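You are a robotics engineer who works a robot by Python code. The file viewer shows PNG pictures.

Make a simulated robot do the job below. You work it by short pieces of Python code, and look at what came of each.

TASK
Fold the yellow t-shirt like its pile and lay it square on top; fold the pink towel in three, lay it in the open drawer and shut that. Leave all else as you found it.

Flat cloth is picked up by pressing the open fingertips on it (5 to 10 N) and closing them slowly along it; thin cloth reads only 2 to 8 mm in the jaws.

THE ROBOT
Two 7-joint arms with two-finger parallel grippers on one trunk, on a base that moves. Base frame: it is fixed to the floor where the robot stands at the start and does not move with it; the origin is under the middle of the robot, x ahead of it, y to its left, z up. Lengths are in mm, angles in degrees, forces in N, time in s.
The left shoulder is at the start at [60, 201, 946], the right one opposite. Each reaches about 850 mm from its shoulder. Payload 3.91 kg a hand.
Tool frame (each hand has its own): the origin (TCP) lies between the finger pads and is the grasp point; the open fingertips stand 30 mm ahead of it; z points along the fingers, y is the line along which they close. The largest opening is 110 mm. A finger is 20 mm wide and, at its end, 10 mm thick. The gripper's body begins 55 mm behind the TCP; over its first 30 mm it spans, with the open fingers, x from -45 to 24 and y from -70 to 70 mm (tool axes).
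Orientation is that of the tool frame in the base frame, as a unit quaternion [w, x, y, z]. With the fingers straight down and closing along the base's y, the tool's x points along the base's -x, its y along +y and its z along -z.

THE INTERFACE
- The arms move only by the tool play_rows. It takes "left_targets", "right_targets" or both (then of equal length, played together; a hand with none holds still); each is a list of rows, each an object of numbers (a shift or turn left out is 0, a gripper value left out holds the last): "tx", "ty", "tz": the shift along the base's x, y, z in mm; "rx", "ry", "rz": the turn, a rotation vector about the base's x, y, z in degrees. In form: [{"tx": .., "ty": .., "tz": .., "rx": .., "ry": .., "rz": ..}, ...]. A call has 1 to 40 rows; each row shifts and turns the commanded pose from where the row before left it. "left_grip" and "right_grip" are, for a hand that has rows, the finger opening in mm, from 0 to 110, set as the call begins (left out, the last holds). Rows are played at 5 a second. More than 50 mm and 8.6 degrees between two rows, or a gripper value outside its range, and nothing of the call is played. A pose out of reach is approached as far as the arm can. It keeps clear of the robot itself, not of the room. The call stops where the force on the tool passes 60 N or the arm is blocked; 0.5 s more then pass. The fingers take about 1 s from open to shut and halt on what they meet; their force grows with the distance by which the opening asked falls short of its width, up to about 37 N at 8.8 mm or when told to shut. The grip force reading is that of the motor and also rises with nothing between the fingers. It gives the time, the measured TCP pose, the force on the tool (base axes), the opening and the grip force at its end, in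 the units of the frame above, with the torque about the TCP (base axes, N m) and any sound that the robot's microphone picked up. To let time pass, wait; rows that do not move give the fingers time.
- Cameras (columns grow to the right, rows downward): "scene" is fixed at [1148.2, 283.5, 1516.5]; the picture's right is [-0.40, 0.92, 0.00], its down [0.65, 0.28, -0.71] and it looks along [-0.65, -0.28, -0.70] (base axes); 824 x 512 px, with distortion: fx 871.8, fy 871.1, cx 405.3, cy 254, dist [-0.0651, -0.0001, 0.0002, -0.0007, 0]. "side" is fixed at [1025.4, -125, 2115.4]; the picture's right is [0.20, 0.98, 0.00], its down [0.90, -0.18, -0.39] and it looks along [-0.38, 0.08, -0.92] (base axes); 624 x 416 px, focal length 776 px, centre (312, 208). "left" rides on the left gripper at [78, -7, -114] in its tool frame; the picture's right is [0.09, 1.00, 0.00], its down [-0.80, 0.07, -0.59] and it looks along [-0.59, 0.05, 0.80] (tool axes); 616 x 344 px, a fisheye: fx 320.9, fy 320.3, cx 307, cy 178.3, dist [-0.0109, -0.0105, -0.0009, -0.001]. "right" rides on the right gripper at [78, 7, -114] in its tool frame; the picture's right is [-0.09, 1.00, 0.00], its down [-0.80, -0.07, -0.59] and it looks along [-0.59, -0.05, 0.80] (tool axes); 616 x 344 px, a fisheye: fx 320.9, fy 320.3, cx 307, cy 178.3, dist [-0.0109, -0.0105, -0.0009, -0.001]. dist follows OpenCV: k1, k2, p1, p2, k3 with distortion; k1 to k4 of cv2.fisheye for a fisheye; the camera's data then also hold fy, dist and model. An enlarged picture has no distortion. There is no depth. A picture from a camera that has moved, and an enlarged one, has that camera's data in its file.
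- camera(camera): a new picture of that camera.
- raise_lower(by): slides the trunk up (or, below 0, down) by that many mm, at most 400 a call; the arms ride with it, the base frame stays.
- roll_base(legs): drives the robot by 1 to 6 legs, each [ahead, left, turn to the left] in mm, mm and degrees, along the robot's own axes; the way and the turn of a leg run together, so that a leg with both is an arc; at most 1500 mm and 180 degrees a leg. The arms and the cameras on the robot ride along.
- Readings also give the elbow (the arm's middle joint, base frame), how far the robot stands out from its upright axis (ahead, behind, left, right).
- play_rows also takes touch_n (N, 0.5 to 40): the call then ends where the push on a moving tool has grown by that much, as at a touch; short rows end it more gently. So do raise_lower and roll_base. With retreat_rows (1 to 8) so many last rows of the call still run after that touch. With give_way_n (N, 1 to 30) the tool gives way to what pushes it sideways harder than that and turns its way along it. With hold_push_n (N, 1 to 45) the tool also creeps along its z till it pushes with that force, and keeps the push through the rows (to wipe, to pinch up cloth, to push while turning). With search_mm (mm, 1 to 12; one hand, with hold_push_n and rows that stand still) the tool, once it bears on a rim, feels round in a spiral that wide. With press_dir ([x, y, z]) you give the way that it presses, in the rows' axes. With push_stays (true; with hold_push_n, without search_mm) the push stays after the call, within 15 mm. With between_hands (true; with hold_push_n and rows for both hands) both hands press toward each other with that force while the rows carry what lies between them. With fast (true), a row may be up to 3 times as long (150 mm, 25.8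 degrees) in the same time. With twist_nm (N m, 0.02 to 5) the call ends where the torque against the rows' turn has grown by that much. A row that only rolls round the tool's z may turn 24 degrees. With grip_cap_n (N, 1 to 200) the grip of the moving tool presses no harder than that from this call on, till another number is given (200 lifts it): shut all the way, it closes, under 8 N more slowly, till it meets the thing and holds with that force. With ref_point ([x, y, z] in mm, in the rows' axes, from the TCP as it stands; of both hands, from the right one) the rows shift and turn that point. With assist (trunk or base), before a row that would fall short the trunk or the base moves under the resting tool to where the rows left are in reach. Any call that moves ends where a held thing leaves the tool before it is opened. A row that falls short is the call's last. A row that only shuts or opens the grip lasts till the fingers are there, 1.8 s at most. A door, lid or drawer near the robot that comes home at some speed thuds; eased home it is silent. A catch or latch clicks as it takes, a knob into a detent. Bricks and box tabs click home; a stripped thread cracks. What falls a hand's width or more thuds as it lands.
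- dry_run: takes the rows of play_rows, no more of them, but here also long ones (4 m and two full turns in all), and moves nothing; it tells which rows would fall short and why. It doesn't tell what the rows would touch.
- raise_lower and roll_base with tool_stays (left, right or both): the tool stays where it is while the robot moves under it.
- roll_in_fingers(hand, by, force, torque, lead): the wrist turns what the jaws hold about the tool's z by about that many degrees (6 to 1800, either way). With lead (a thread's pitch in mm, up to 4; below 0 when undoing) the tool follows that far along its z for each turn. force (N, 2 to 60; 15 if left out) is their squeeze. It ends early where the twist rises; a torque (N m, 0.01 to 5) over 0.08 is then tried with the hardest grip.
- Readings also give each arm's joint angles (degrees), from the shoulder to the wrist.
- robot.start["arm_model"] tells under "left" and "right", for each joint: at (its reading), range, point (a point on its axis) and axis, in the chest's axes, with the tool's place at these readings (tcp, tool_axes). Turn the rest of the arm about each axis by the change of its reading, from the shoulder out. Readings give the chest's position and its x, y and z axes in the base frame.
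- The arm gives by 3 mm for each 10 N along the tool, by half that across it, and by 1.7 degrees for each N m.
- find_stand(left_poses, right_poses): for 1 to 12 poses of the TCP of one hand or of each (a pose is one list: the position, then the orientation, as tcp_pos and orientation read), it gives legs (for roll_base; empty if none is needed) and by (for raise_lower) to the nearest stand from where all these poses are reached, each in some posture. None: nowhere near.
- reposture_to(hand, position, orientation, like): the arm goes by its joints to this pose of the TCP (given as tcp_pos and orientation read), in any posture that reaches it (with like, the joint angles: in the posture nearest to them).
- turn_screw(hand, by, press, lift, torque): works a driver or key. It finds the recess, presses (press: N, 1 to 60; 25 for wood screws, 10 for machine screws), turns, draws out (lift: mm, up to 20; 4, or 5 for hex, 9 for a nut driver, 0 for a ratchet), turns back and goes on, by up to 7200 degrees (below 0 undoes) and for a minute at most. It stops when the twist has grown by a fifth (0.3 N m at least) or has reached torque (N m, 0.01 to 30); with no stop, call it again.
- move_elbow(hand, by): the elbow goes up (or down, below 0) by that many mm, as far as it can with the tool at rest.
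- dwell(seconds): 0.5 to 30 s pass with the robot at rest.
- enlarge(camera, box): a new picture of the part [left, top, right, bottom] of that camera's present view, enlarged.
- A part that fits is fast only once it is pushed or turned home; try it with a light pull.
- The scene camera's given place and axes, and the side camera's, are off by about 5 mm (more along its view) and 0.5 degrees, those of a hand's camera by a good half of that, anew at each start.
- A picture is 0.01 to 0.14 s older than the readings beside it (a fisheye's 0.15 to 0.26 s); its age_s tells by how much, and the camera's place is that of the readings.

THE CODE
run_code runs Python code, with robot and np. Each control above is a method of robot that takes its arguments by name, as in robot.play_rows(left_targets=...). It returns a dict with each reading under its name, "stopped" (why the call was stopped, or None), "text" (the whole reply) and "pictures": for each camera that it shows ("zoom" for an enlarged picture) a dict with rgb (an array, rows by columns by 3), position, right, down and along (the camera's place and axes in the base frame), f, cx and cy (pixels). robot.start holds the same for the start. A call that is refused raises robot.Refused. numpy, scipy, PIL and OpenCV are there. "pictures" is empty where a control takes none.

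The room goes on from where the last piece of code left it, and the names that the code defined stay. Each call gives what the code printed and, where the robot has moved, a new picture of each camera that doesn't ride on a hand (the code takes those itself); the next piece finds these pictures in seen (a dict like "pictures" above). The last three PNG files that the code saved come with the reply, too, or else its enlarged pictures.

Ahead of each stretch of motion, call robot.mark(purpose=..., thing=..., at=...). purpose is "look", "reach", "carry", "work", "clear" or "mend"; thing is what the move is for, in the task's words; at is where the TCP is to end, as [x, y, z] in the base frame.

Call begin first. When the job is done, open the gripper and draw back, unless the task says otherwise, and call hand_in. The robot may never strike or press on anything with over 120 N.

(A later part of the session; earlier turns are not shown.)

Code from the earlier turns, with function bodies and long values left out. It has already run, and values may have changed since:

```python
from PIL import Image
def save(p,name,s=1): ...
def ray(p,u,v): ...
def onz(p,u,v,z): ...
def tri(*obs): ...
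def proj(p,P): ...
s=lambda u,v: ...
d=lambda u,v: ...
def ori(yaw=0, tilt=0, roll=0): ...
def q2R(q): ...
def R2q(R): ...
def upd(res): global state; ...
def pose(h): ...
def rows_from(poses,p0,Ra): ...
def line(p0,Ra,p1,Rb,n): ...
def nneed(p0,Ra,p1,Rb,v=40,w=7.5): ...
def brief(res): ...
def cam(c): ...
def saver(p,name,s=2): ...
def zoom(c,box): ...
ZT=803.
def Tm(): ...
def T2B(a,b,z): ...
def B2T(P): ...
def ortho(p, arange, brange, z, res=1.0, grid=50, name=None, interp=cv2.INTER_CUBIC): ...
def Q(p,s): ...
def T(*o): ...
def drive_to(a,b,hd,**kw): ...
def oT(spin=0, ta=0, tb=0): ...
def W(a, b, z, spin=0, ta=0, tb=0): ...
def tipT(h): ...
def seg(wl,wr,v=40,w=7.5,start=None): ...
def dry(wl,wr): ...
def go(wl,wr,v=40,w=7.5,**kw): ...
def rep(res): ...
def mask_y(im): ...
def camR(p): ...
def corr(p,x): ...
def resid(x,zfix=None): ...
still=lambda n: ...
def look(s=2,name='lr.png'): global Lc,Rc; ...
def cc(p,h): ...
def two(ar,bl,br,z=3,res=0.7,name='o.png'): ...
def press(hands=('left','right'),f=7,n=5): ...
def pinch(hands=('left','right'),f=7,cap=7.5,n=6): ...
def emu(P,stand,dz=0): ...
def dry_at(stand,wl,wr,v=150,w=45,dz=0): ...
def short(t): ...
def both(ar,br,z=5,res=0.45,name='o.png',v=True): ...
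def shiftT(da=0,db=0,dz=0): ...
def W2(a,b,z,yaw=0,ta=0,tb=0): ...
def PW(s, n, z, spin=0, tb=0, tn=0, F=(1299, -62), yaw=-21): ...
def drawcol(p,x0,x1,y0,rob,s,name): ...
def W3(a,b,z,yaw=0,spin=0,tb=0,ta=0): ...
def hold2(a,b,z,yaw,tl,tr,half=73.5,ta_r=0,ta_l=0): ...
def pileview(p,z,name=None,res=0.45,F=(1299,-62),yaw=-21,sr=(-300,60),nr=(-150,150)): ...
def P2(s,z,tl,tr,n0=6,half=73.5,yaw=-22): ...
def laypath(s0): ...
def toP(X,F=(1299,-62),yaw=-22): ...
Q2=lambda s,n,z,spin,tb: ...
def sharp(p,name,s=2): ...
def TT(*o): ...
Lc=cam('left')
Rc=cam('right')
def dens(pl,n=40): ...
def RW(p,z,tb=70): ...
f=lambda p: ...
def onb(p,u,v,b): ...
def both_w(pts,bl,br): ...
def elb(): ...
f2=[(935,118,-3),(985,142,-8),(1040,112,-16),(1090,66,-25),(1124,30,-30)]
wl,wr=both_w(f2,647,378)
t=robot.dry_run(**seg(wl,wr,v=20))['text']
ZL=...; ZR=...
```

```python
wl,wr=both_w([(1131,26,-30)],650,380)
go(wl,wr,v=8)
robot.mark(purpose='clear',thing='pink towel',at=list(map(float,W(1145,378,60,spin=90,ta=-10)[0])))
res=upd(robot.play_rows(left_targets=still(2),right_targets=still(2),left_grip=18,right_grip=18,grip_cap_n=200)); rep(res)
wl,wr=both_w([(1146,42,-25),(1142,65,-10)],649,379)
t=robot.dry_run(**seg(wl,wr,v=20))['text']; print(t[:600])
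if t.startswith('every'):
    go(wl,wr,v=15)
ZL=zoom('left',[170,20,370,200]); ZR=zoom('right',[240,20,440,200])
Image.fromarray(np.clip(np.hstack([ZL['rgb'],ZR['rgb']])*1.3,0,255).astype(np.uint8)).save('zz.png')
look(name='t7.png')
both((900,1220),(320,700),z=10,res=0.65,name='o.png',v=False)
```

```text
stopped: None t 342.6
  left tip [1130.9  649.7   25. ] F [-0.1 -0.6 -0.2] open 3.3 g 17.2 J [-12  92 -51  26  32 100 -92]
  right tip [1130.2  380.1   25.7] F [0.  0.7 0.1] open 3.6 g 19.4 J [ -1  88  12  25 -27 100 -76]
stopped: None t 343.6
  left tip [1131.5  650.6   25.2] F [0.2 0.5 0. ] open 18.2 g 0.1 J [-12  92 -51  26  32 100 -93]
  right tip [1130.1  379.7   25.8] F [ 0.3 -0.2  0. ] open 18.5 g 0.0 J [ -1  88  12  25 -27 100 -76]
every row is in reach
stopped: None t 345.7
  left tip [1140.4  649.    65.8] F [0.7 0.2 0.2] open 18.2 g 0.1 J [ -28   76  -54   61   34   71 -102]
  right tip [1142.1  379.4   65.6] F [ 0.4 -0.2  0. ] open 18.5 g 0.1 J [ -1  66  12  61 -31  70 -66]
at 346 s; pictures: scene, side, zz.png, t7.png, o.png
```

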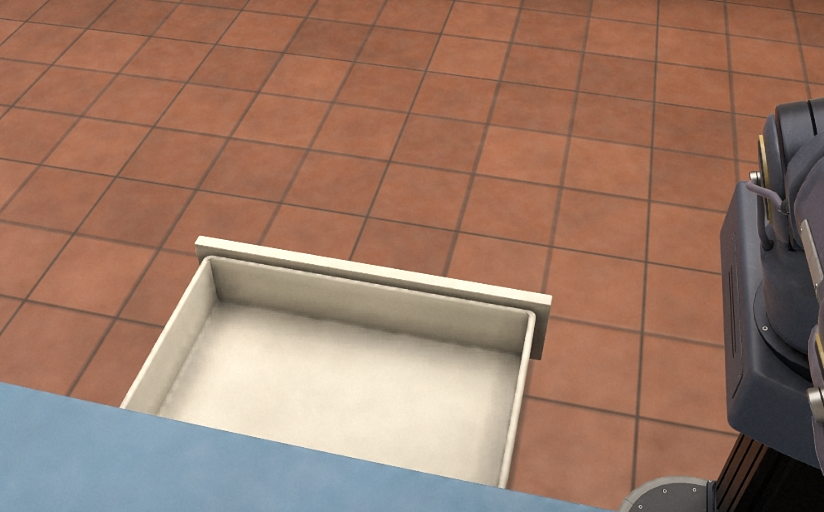

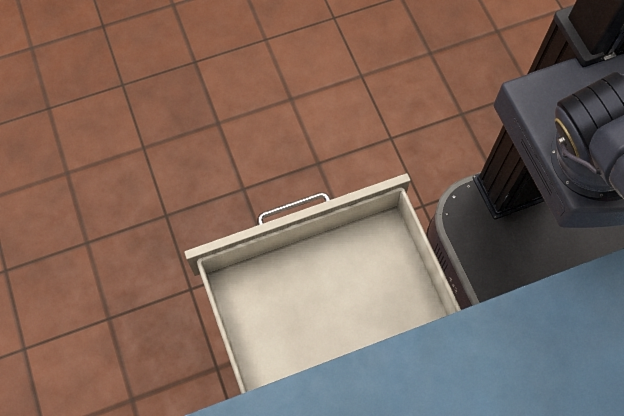

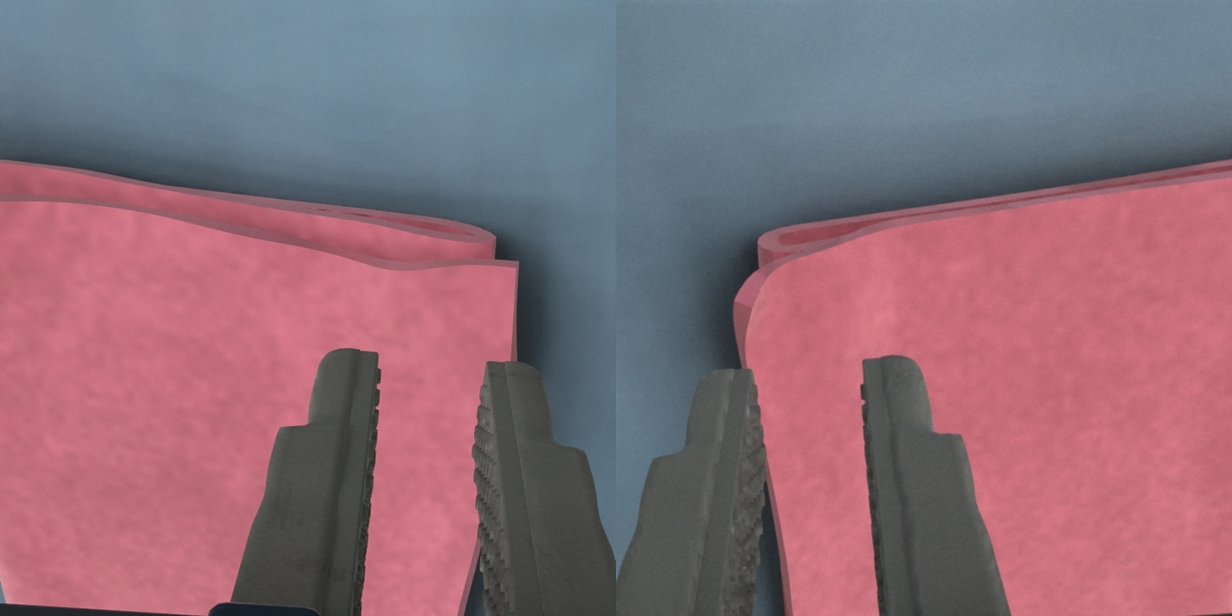

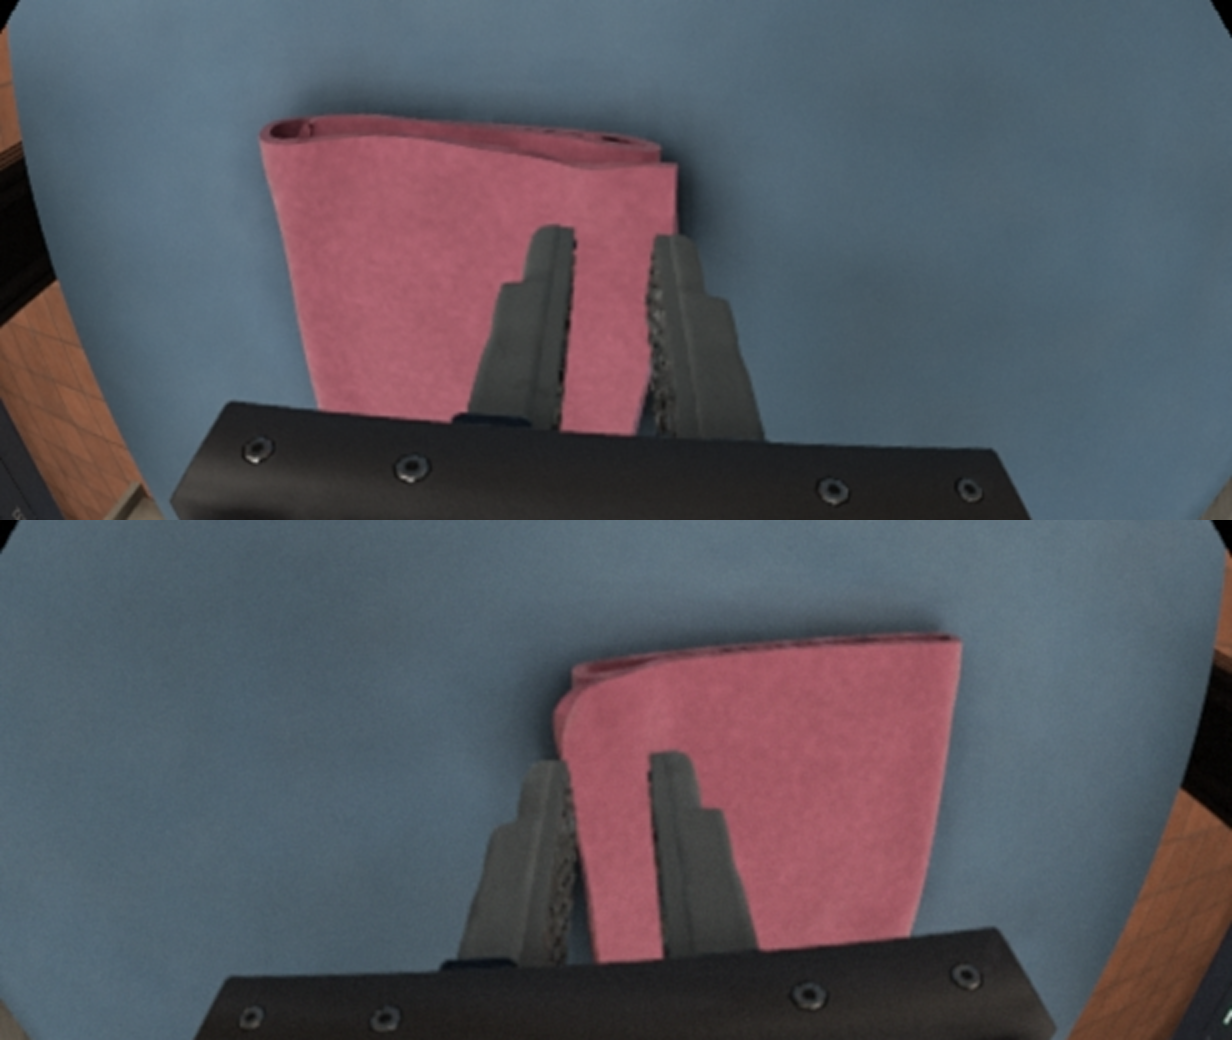

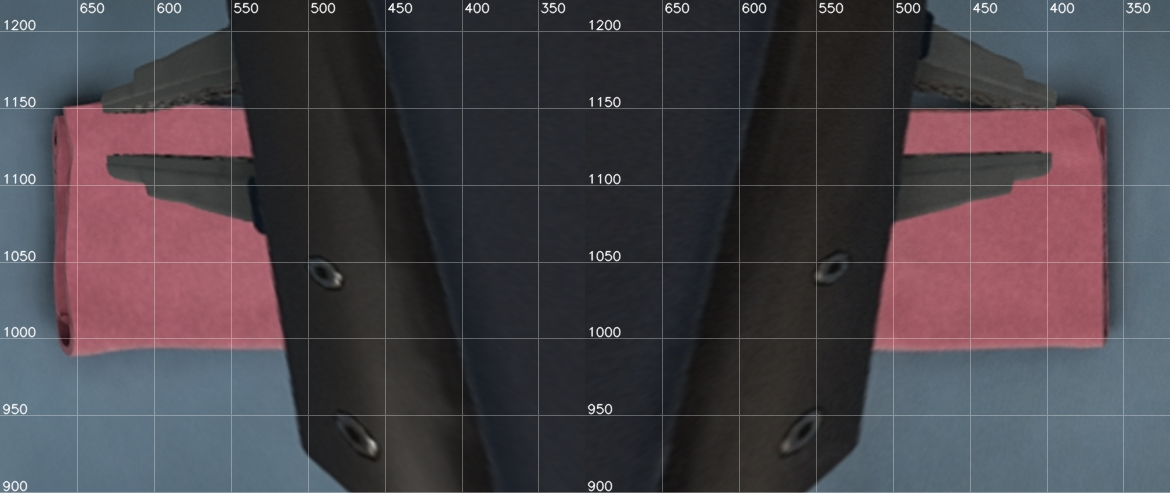

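```python
wl,wr=both_w([(1138,40,-8),(1137,16,-8)],641,383)
robot.mark(purpose='reach',thing='pink towel',at=list(map(float,W(1137,383,6,spin=90,ta=-8)[0])))
go(wl,wr,v=10,left_grip=46,right_grip=46)
press(f=8,n=8)
ZL=zoom('left',[220,50,400,210]); ZR=zoom('right',[220,50,400,210])
Image.fromarray(np.clip(np.hstack([ZL['rgb'],ZR['rgb']])*1.3,0,255).astype(np.uint8)).save('zz.png')
```

```text
stopped: None t 347.3
  left tip [1137.2  640.3   15.2] F [0.5 0.2 0.4] open 46.2 g 0.0 J [ -28   80  -52   63   38   63 -103]
  right tip [1137.2  382.8   15.8] F [ 0.3  0.1 -0.1] open 45.5 g 0.2 J [  0  70  10  62 -33  63 -64]
stopped: None t 349.1
  left tip [1135.7  640.5    2.2] F [ 1.5 -0.7  6.1] open 46.2 g 0.4 J [ -27   82  -51   63   38   62 -103]
  right tip [1135.   382.5    1.7] F [ 2.  -0.2  6.8] open 45.5 g 0.1 J [  0  72  10  62 -33  61 -64]
at 349 s; pictures: scene, side, zz.png
```

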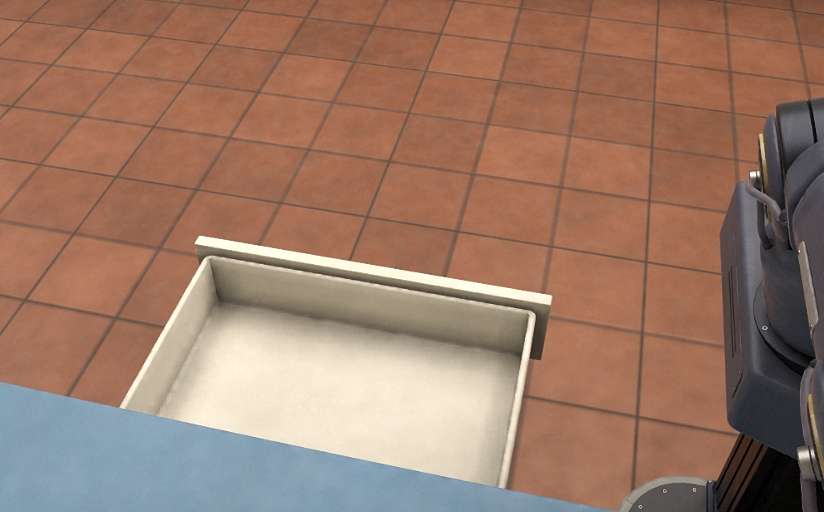

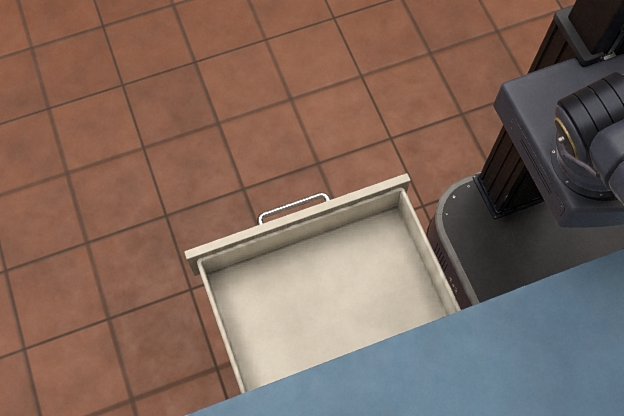

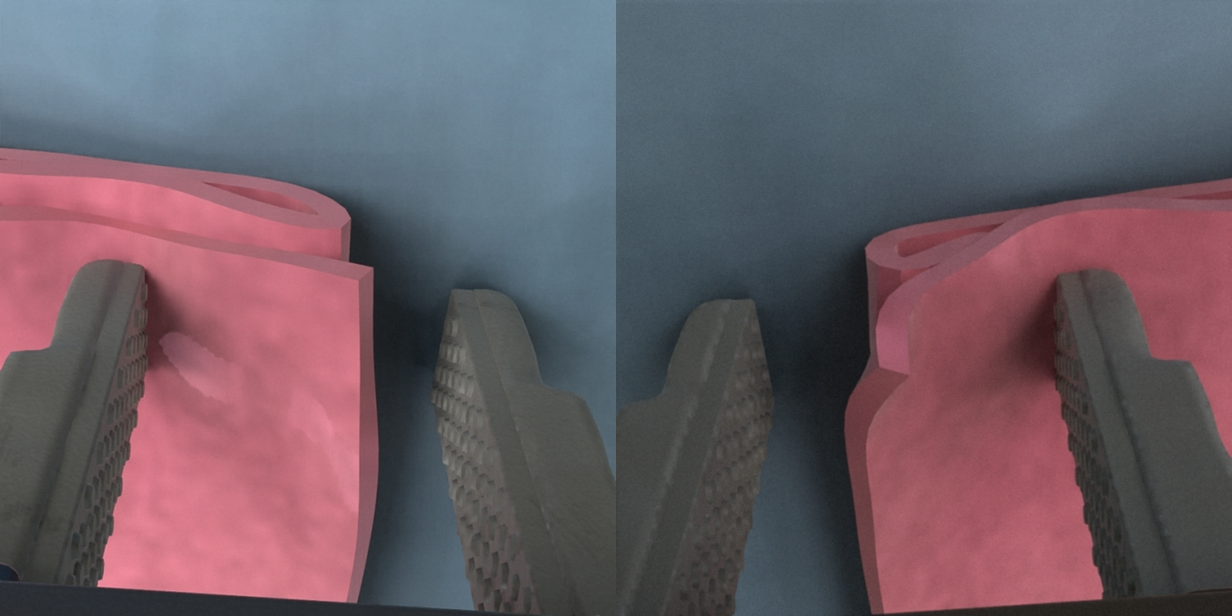

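```python
pinch(f=8)
ZL=zoom('left',[220,50,400,210]); ZR=zoom('right',[220,50,400,210]); i1=np.hstack([ZL['rgb'],ZR['rgb']])
pinch(f=6,cap=25,n=3)
ZL=zoom('left',[220,50,400,210]); ZR=zoom('right',[220,50,400,210])
Image.fromarray(np.clip(np.vstack([i1,np.hstack([ZL['rgb'],ZR['rgb']])])*1.3,0,255).astype(np.uint8)).save('zz.png')
```

```text
stopped: None t 352.7
  left tip [1135.2  640.3    3.6] F [-0.9  0.3  8.2] open 18.8 g 4.6 J [ -27   82  -51   62   37   62 -102]
  right tip [1134.6  382.6    3.6] F [-0.4  0.4  8. ] open 18.8 g 4.7 J [  0  71  10  63 -33  61 -64]
stopped: None t 353.9
  left tip [1135.8  640.3    4.6] F [ 1.4 -1.1  7.8] open 13.2 g 21.2 J [ -27   81  -51   63   37   62 -103]
  right tip [1135.8  382.6    6.4] F [-0.7  0.2 10.7] open 8.6 g 19.5 J [  0  71  10  63 -33  61 -64]
at 354 s; pictures: scene, side, zz.png
```

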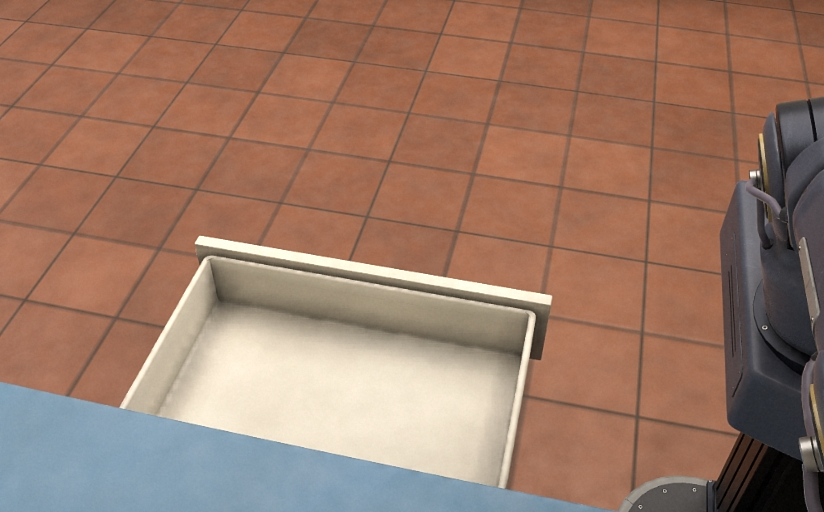

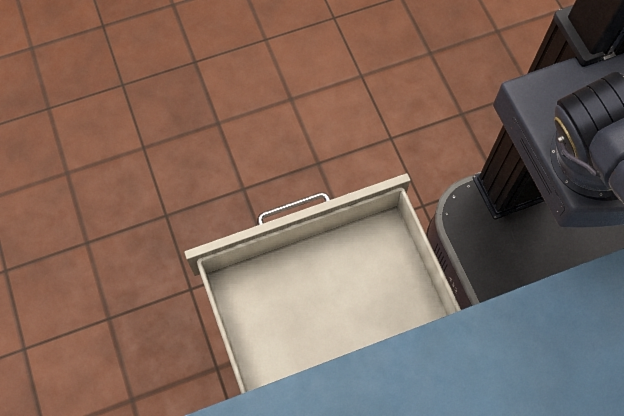

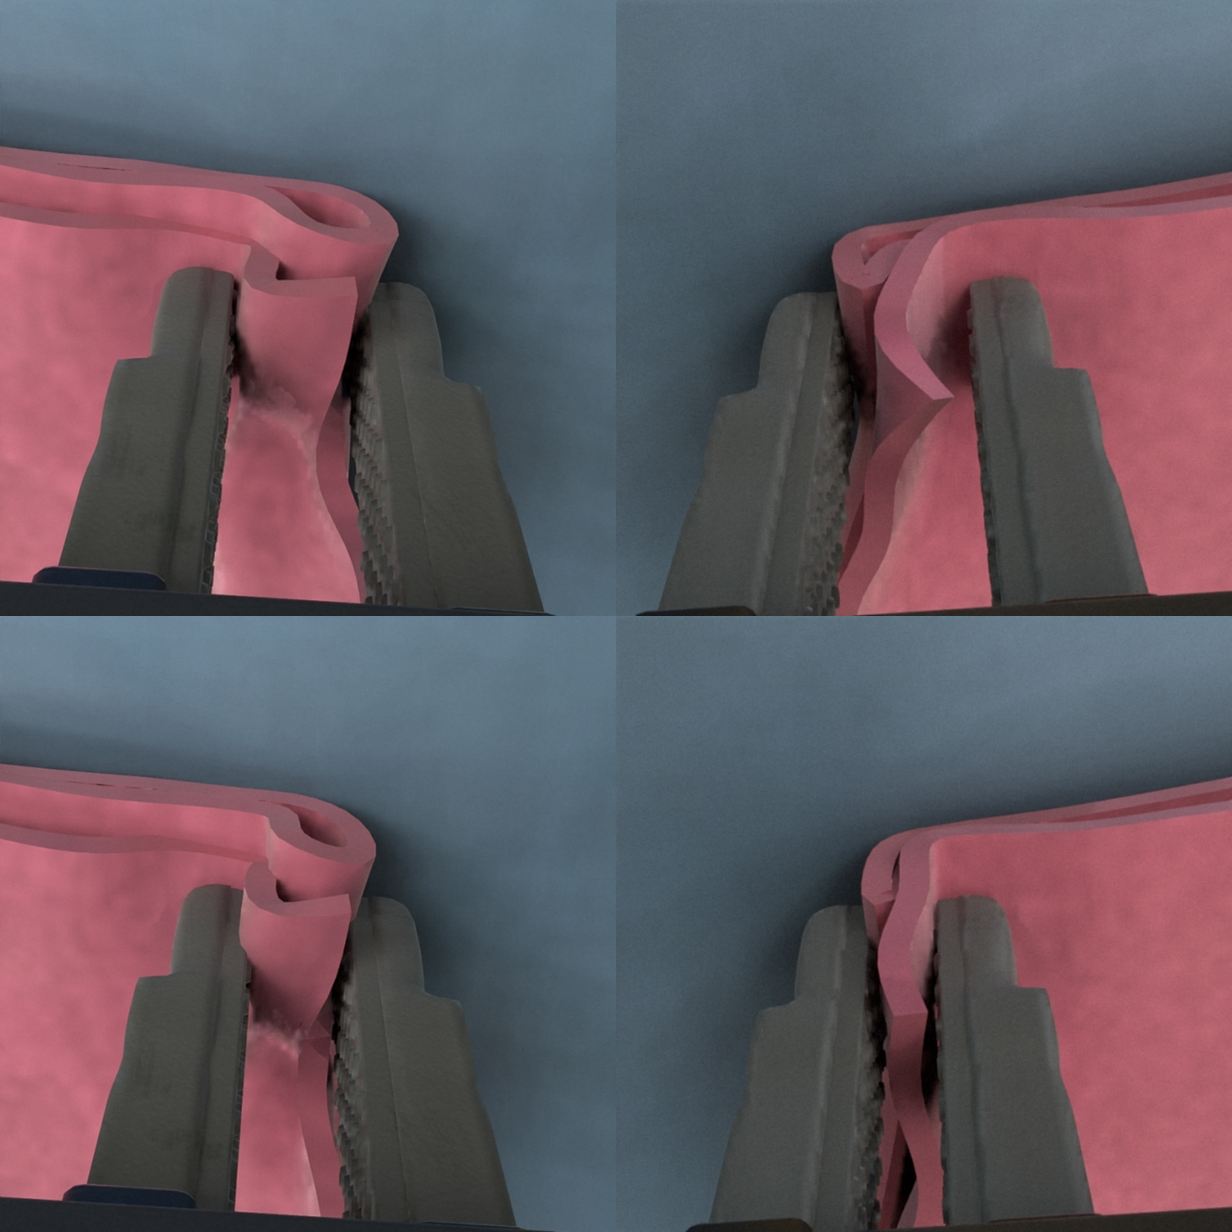

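```python
wl,wr=both_w([(1130,30,-8),(1095,95,-5),(1040,160,-2),(995,205,0)],639.5,383.5)
robot.mark(purpose='carry',thing='pink towel',at=list(map(float,W(655,-250,-105,spin=90)[0])))
t=robot.dry_run(**seg(wl,wr,v=20))['text']; print(t[:600])
if t.startswith('every'):
    go(wl,wr,v=18); elb()
ZL=zoom('left',[220,0,400,210]); ZR=zoom('right',[220,0,400,210])
Image.fromarray(np.clip(np.hstack([ZL['rgb'],ZR['rgb']])*1.3,0,255).astype(np.uint8)).save('zz.png')
look(name='t8.png')
```

```text
every row is in reach
stopped: None t 357.8
  left tip [994.1 639.6 202.3] F [ 0.6 -0.3 -0.3] open 12.5 g 21.1 J [ -62   48  -68  105   28   57 -104]
  right tip [993.5 383.2 200.6] F [ 0.  -0.3 -0.8] open 6.9 g 20.5 J [ -7  29  14 105 -30  58 -52]
{'left_elbow': [740.0, 576.0, 609.0], 'right_elbow': [788.0, 219.0, 604.0]}
at 359 s; pictures: scene, side, zz.png, t8.png
```

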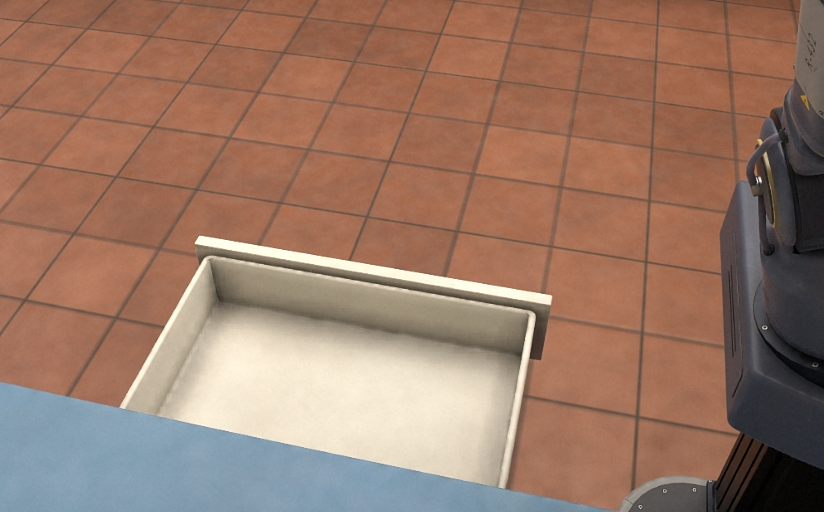

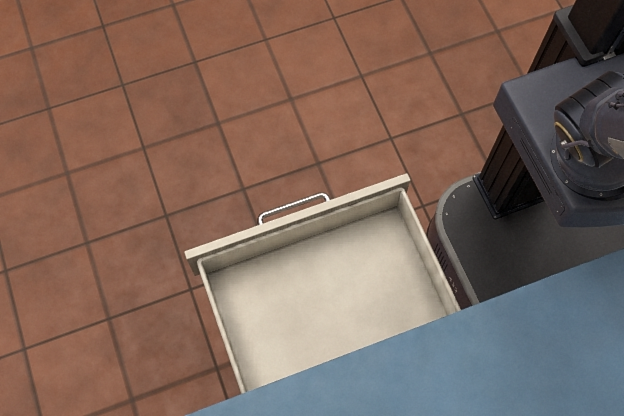

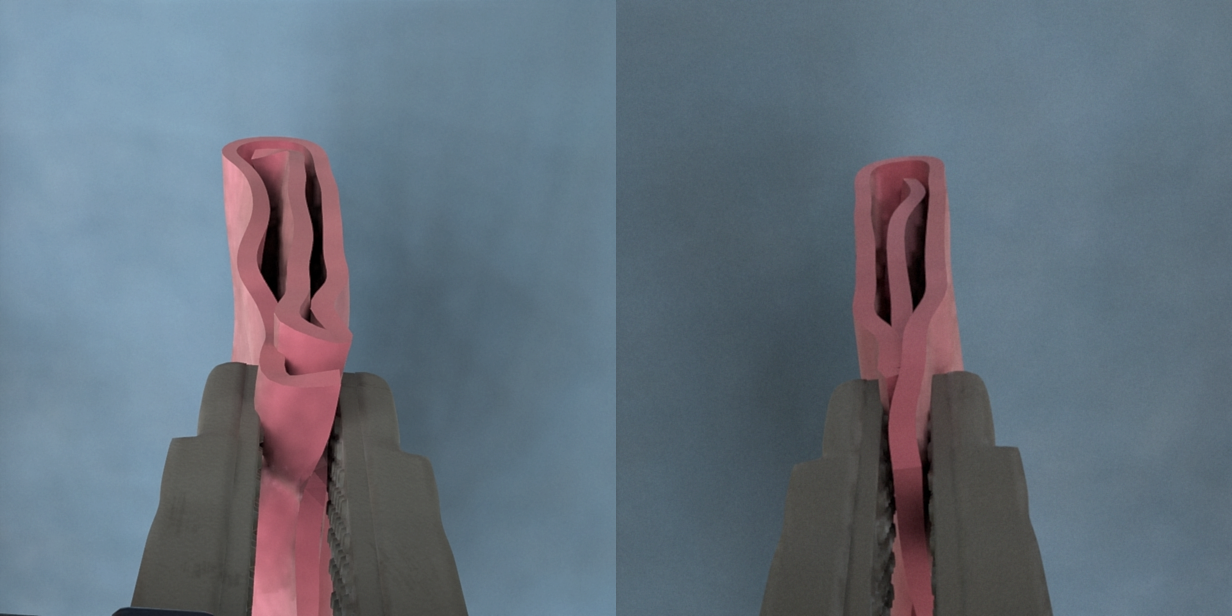

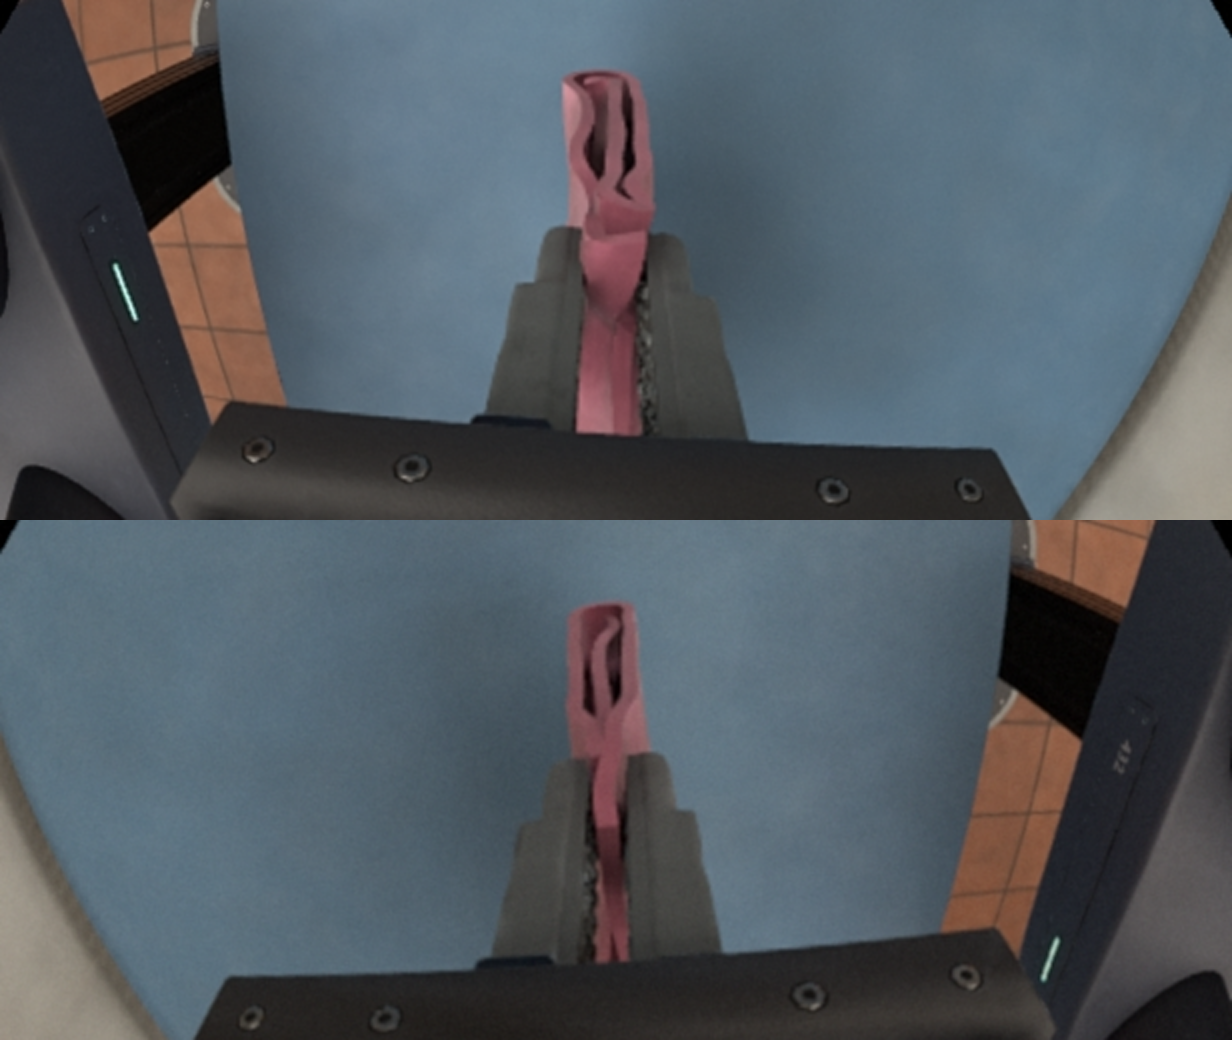

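```python
res=drive_to(105,-131,0); rep(res)
look(name='t8.png')
def S2(p,name): saver(p,name,1.5)
```

```text
leg [-460.3 -629.1   -0.4] now [  94.9 -128.1] -0.6 None
stopped: None t 364.0
  left tip [528.2   3.9 202. ] F [ 0.5 -0.4  0. ] open 12.5 g 21.1 J [ -62   48  -68  105   28   57 -104]
  right tip [ 524.5 -252.2  200.2] F [ 0.1  0.4 -0.2] open 6.9 g 20.9 J [ -7  29  14 105 -31  58 -51]
at 365 s; pictures: scene, side, t8.png
```

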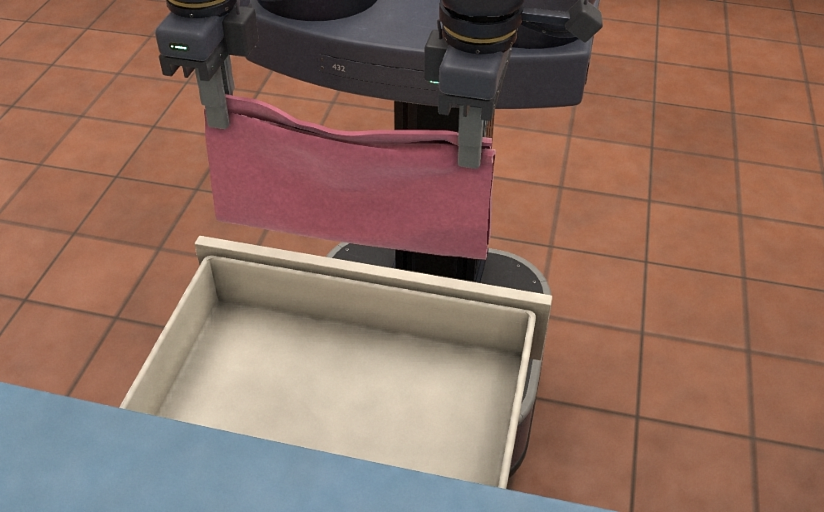

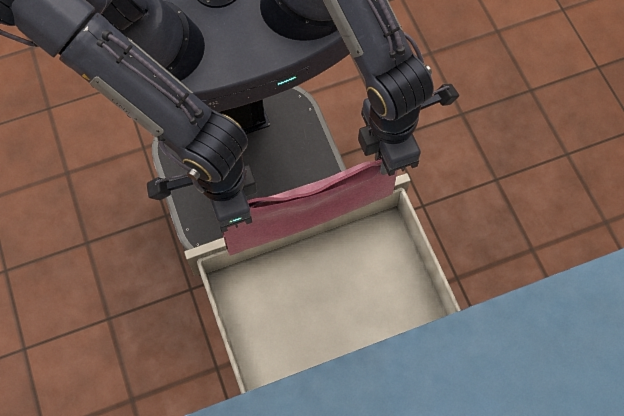

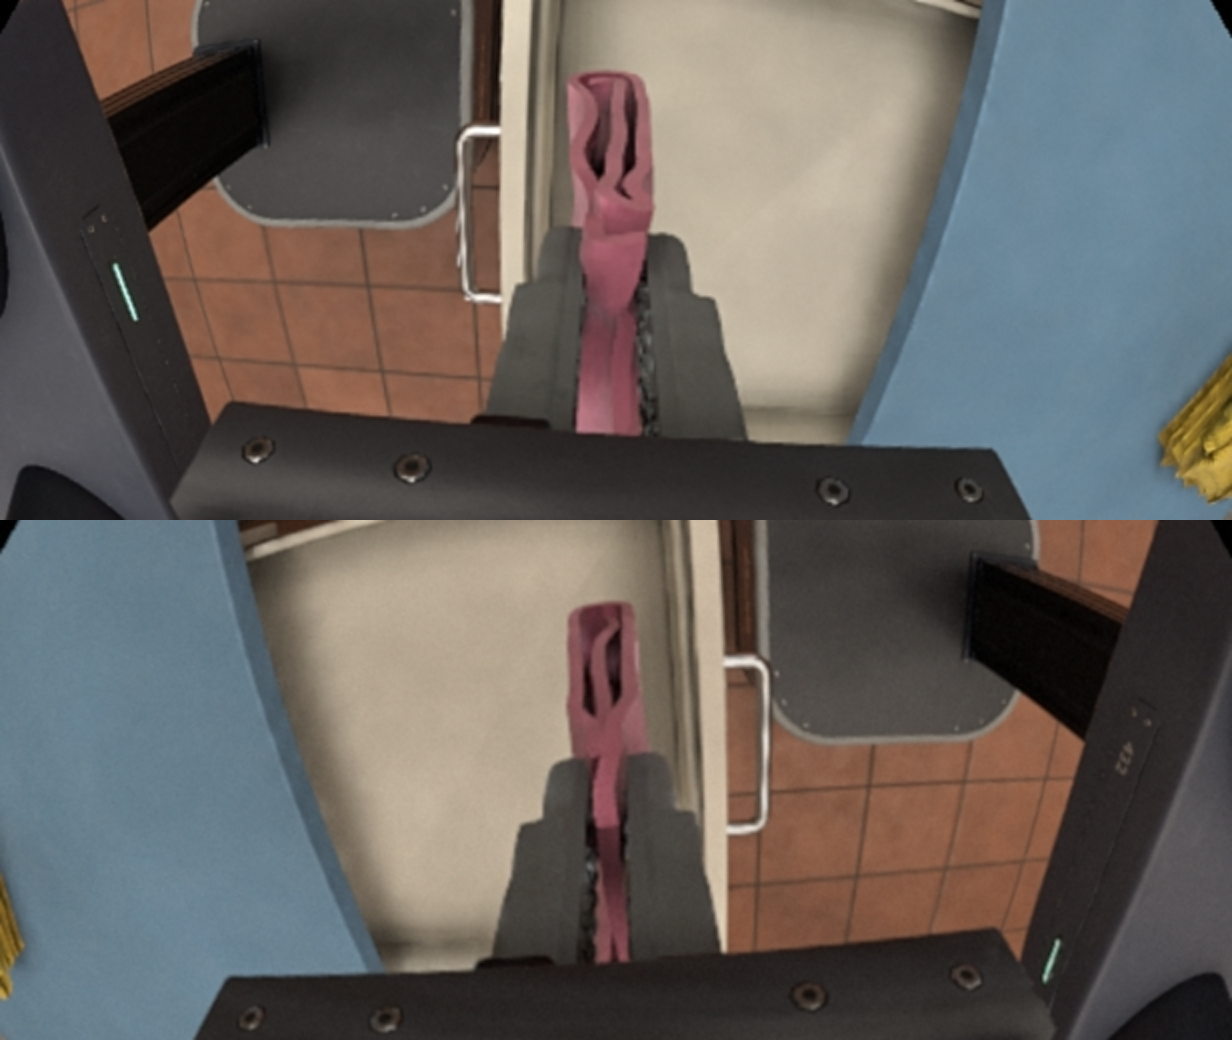

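```python
qL=Q(cc(Lc,'left'),2);qR=Q(cc(Rc,'right'),2)
print('handle +b',TT(qL(465,136),qR(763,303)),'-b',TT(qL(468,293),qR(764,146)))
print('posts',TT(qL(498,131),qR(729,309)),TT(qL(499,299),qR(726,142)))
for z in (-3,-28):
    print('table edge',z,[np.round(B2T(onz(*qL(*uv),ZT+z))[:2]).tolist() for uv in ([(1005,2),(950,220),(860,440)] if z==-3 else [(982,2),(930,220),(848,440)])],
      [np.round(B2T(onz(*qR(*uv),ZT+z))[:2]).tolist() for uv in ([(215,2),(280,250),(365,450)] if z==-3 else [(238,2),(300,250),(382,450)])])
a,_=ortho(cc(Lc,'left'),(390,800),(-380,140),ZT-53,0.9,50);b,_=ortho(cc(Rc,'right'),(390,800),(-380,140),ZT-53,0.9,50)
c,_=ortho(cc(Lc,'left'),(390,800),(-380,140),ZT-120,0.9,50);d,_=ortho(cc(Rc,'right'),(390,800),(-380,140),ZT-120,0.9,50)
Image.fromarray(np.vstack([np.hstack([a,b]),np.hstack([c,d])])).save('o.png')
ZS=zoom('scene',[110,60,580,500]); saver(ZS,'zs.png',1.4)
```

```text
handle +b (array([424.7, -56.4, -88.3]), [1.8, 1.8]) -b (array([ 423.9, -187.2,  -88.6]), [0.6, 0.6])
posts (array([450.2, -52.3, -89.4]), [0.2, 0.2]) (array([ 449.9, -191.5,  -89.1]), [0.4, 0.4])
table edge -3 [[746.0, 96.0], [747.0, -51.0], [742.0, -244.0]] [[744.0, -356.0], [749.0, -187.0], [747.0, -7.0]]
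table edge -28 [[745.0, 92.0], [747.0, -63.0], [746.0, -267.0]] [[744.0, -352.0], [749.0, -174.0], [748.0, 18.0]]
at 365 s; pictures: o.png, zs.png
```

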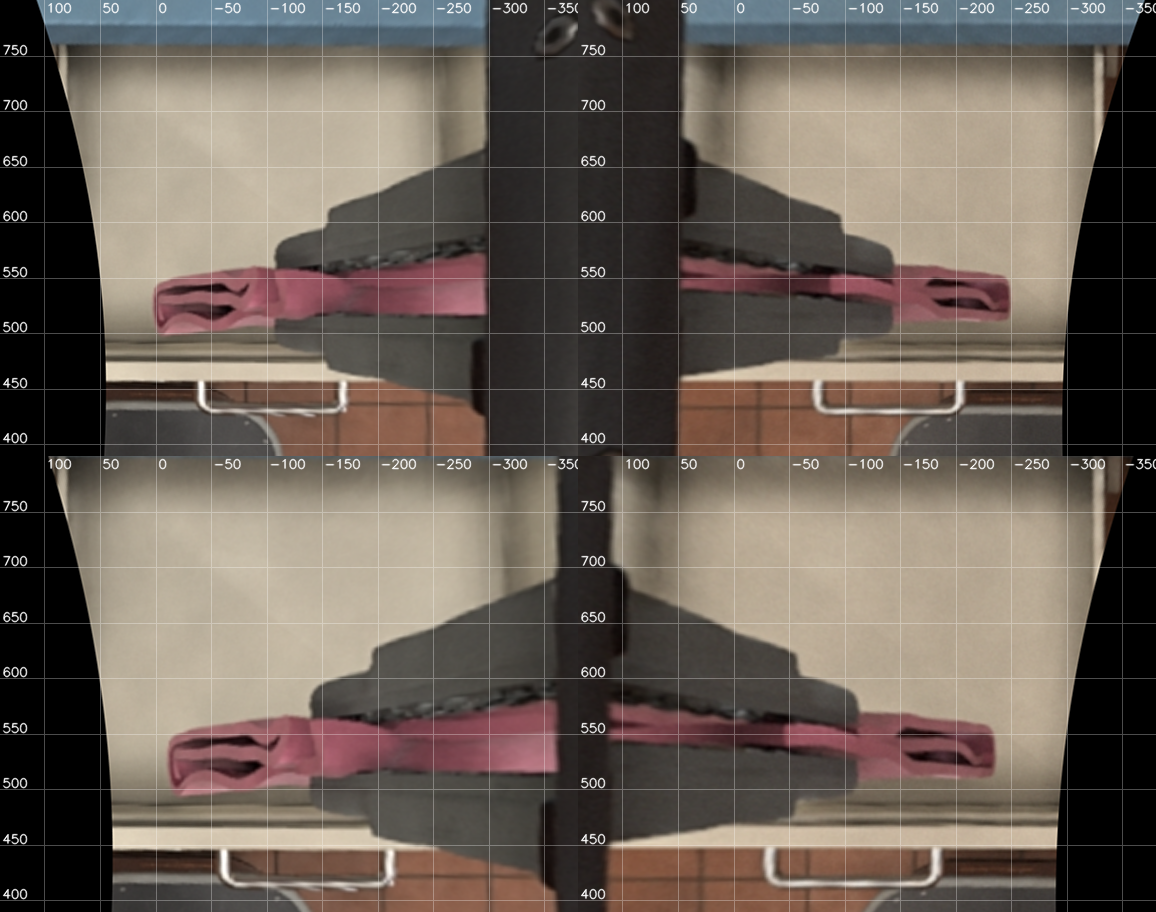

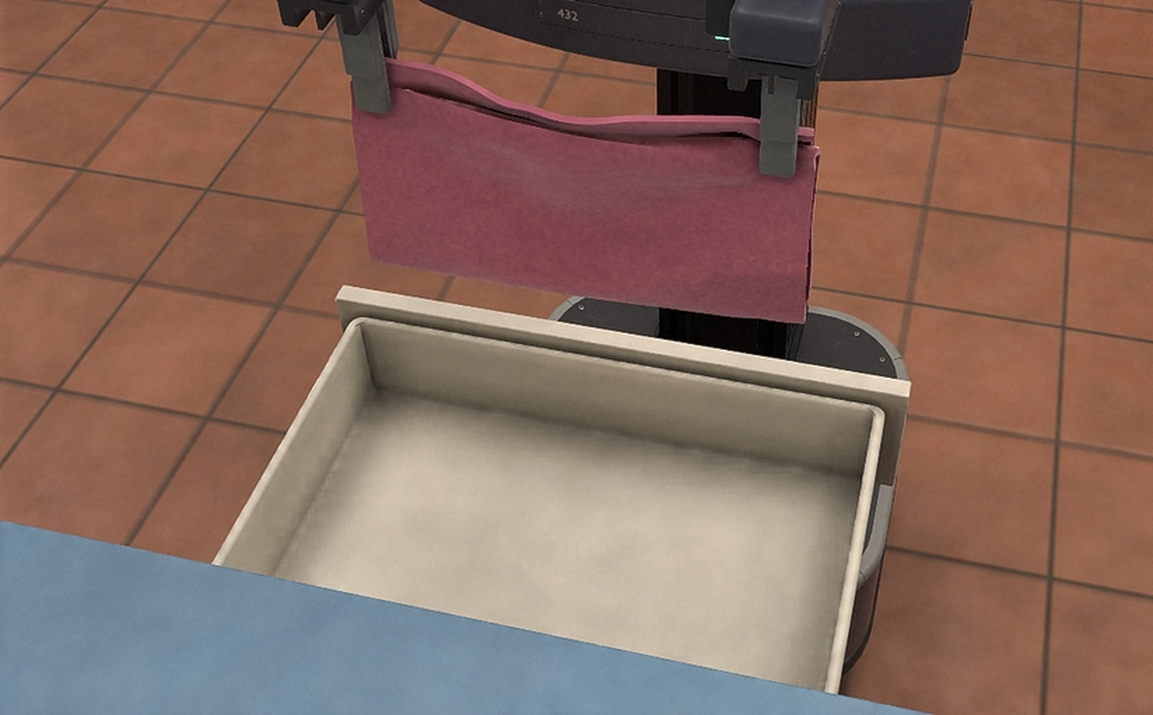

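```python
path=[(521,110,0),(517,40,0),(519,10,0),(548,2,0),(590,-22,0),(626,-58,0),(648,-98,0)]
wl,wr=both_w(path,7,-251)
t=robot.dry_run(**seg(wl+[W(655,7,-120,spin=-90)],wr+[W(655,-251,-120,spin=90)],v=25))['text']; print(t[:600])
robot.mark(purpose='carry',thing='pink towel',at=list(map(float,W(655,-251,-118,spin=90)[0])))
if t.startswith('every'):
    go(wl[:2],wr[:2],v=30)
    look(name='t8.png')
```

```text
every row is in reach
stopped: None t 367.9
  left tip [518.    6.7  40.2] F [ 0.5 -0.4  0. ] open 12.5 g 21.4 J [ -43   61  -48  111   43   31 -116]
  right tip [ 517.7 -250.5   40.1] F [ 0.3  0.7 -0.3] open 6.9 g 20.5 J [ -7  49   3 110 -45  32 -40]
at 369 s; pictures: scene, side, t8.png
```

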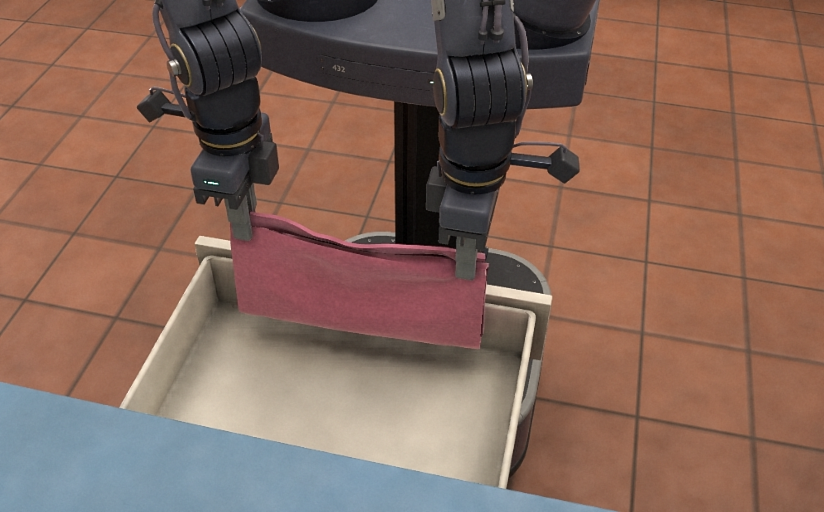

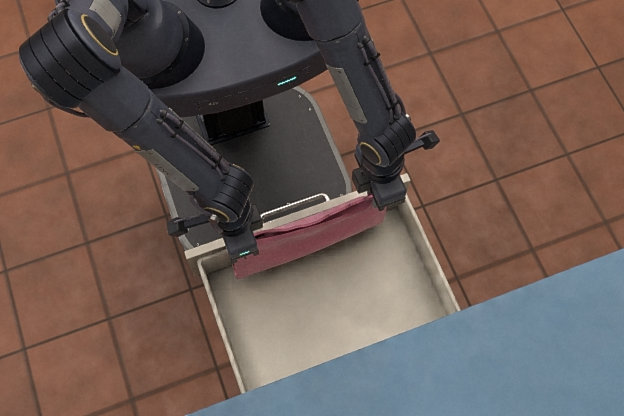

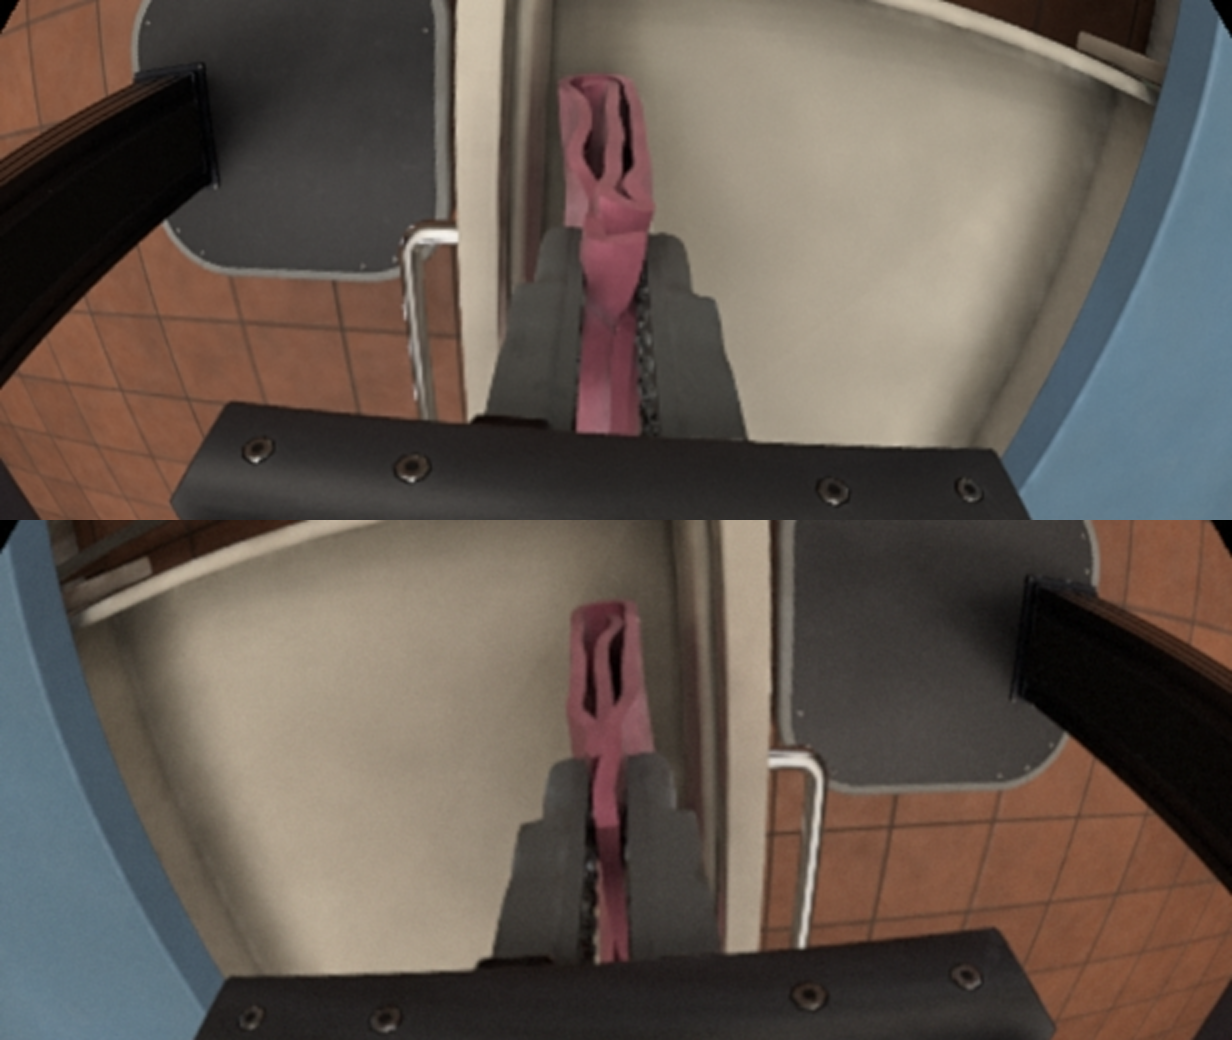

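```python
path=[(518,8,0),(540,-2,0),(585,-25,0),(622,-60,0),(646,-100,0)]
wl,wr=both_w(path,7,-251)
go(wl,wr,v=16)
look(name='t8.png')
both((450,800),(-340,100),z=-118,res=0.75,name='o.png',v=False)
```

```text
stopped: None t 372.2
  left tip [ 645.8    6.9 -100.9] F [ 0.4 -0.4  0.6] open 12.5 g 21.5 J [ -25   88  -45   72   45   38 -110]
  right tip [ 645.4 -251.2 -101. ] F [-0.1  0.5  0.1] open 6.9 g 20.2 J [  2  79   6  71 -44  38 -54]
at 373 s; pictures: scene, side, t8.png, o.png
```

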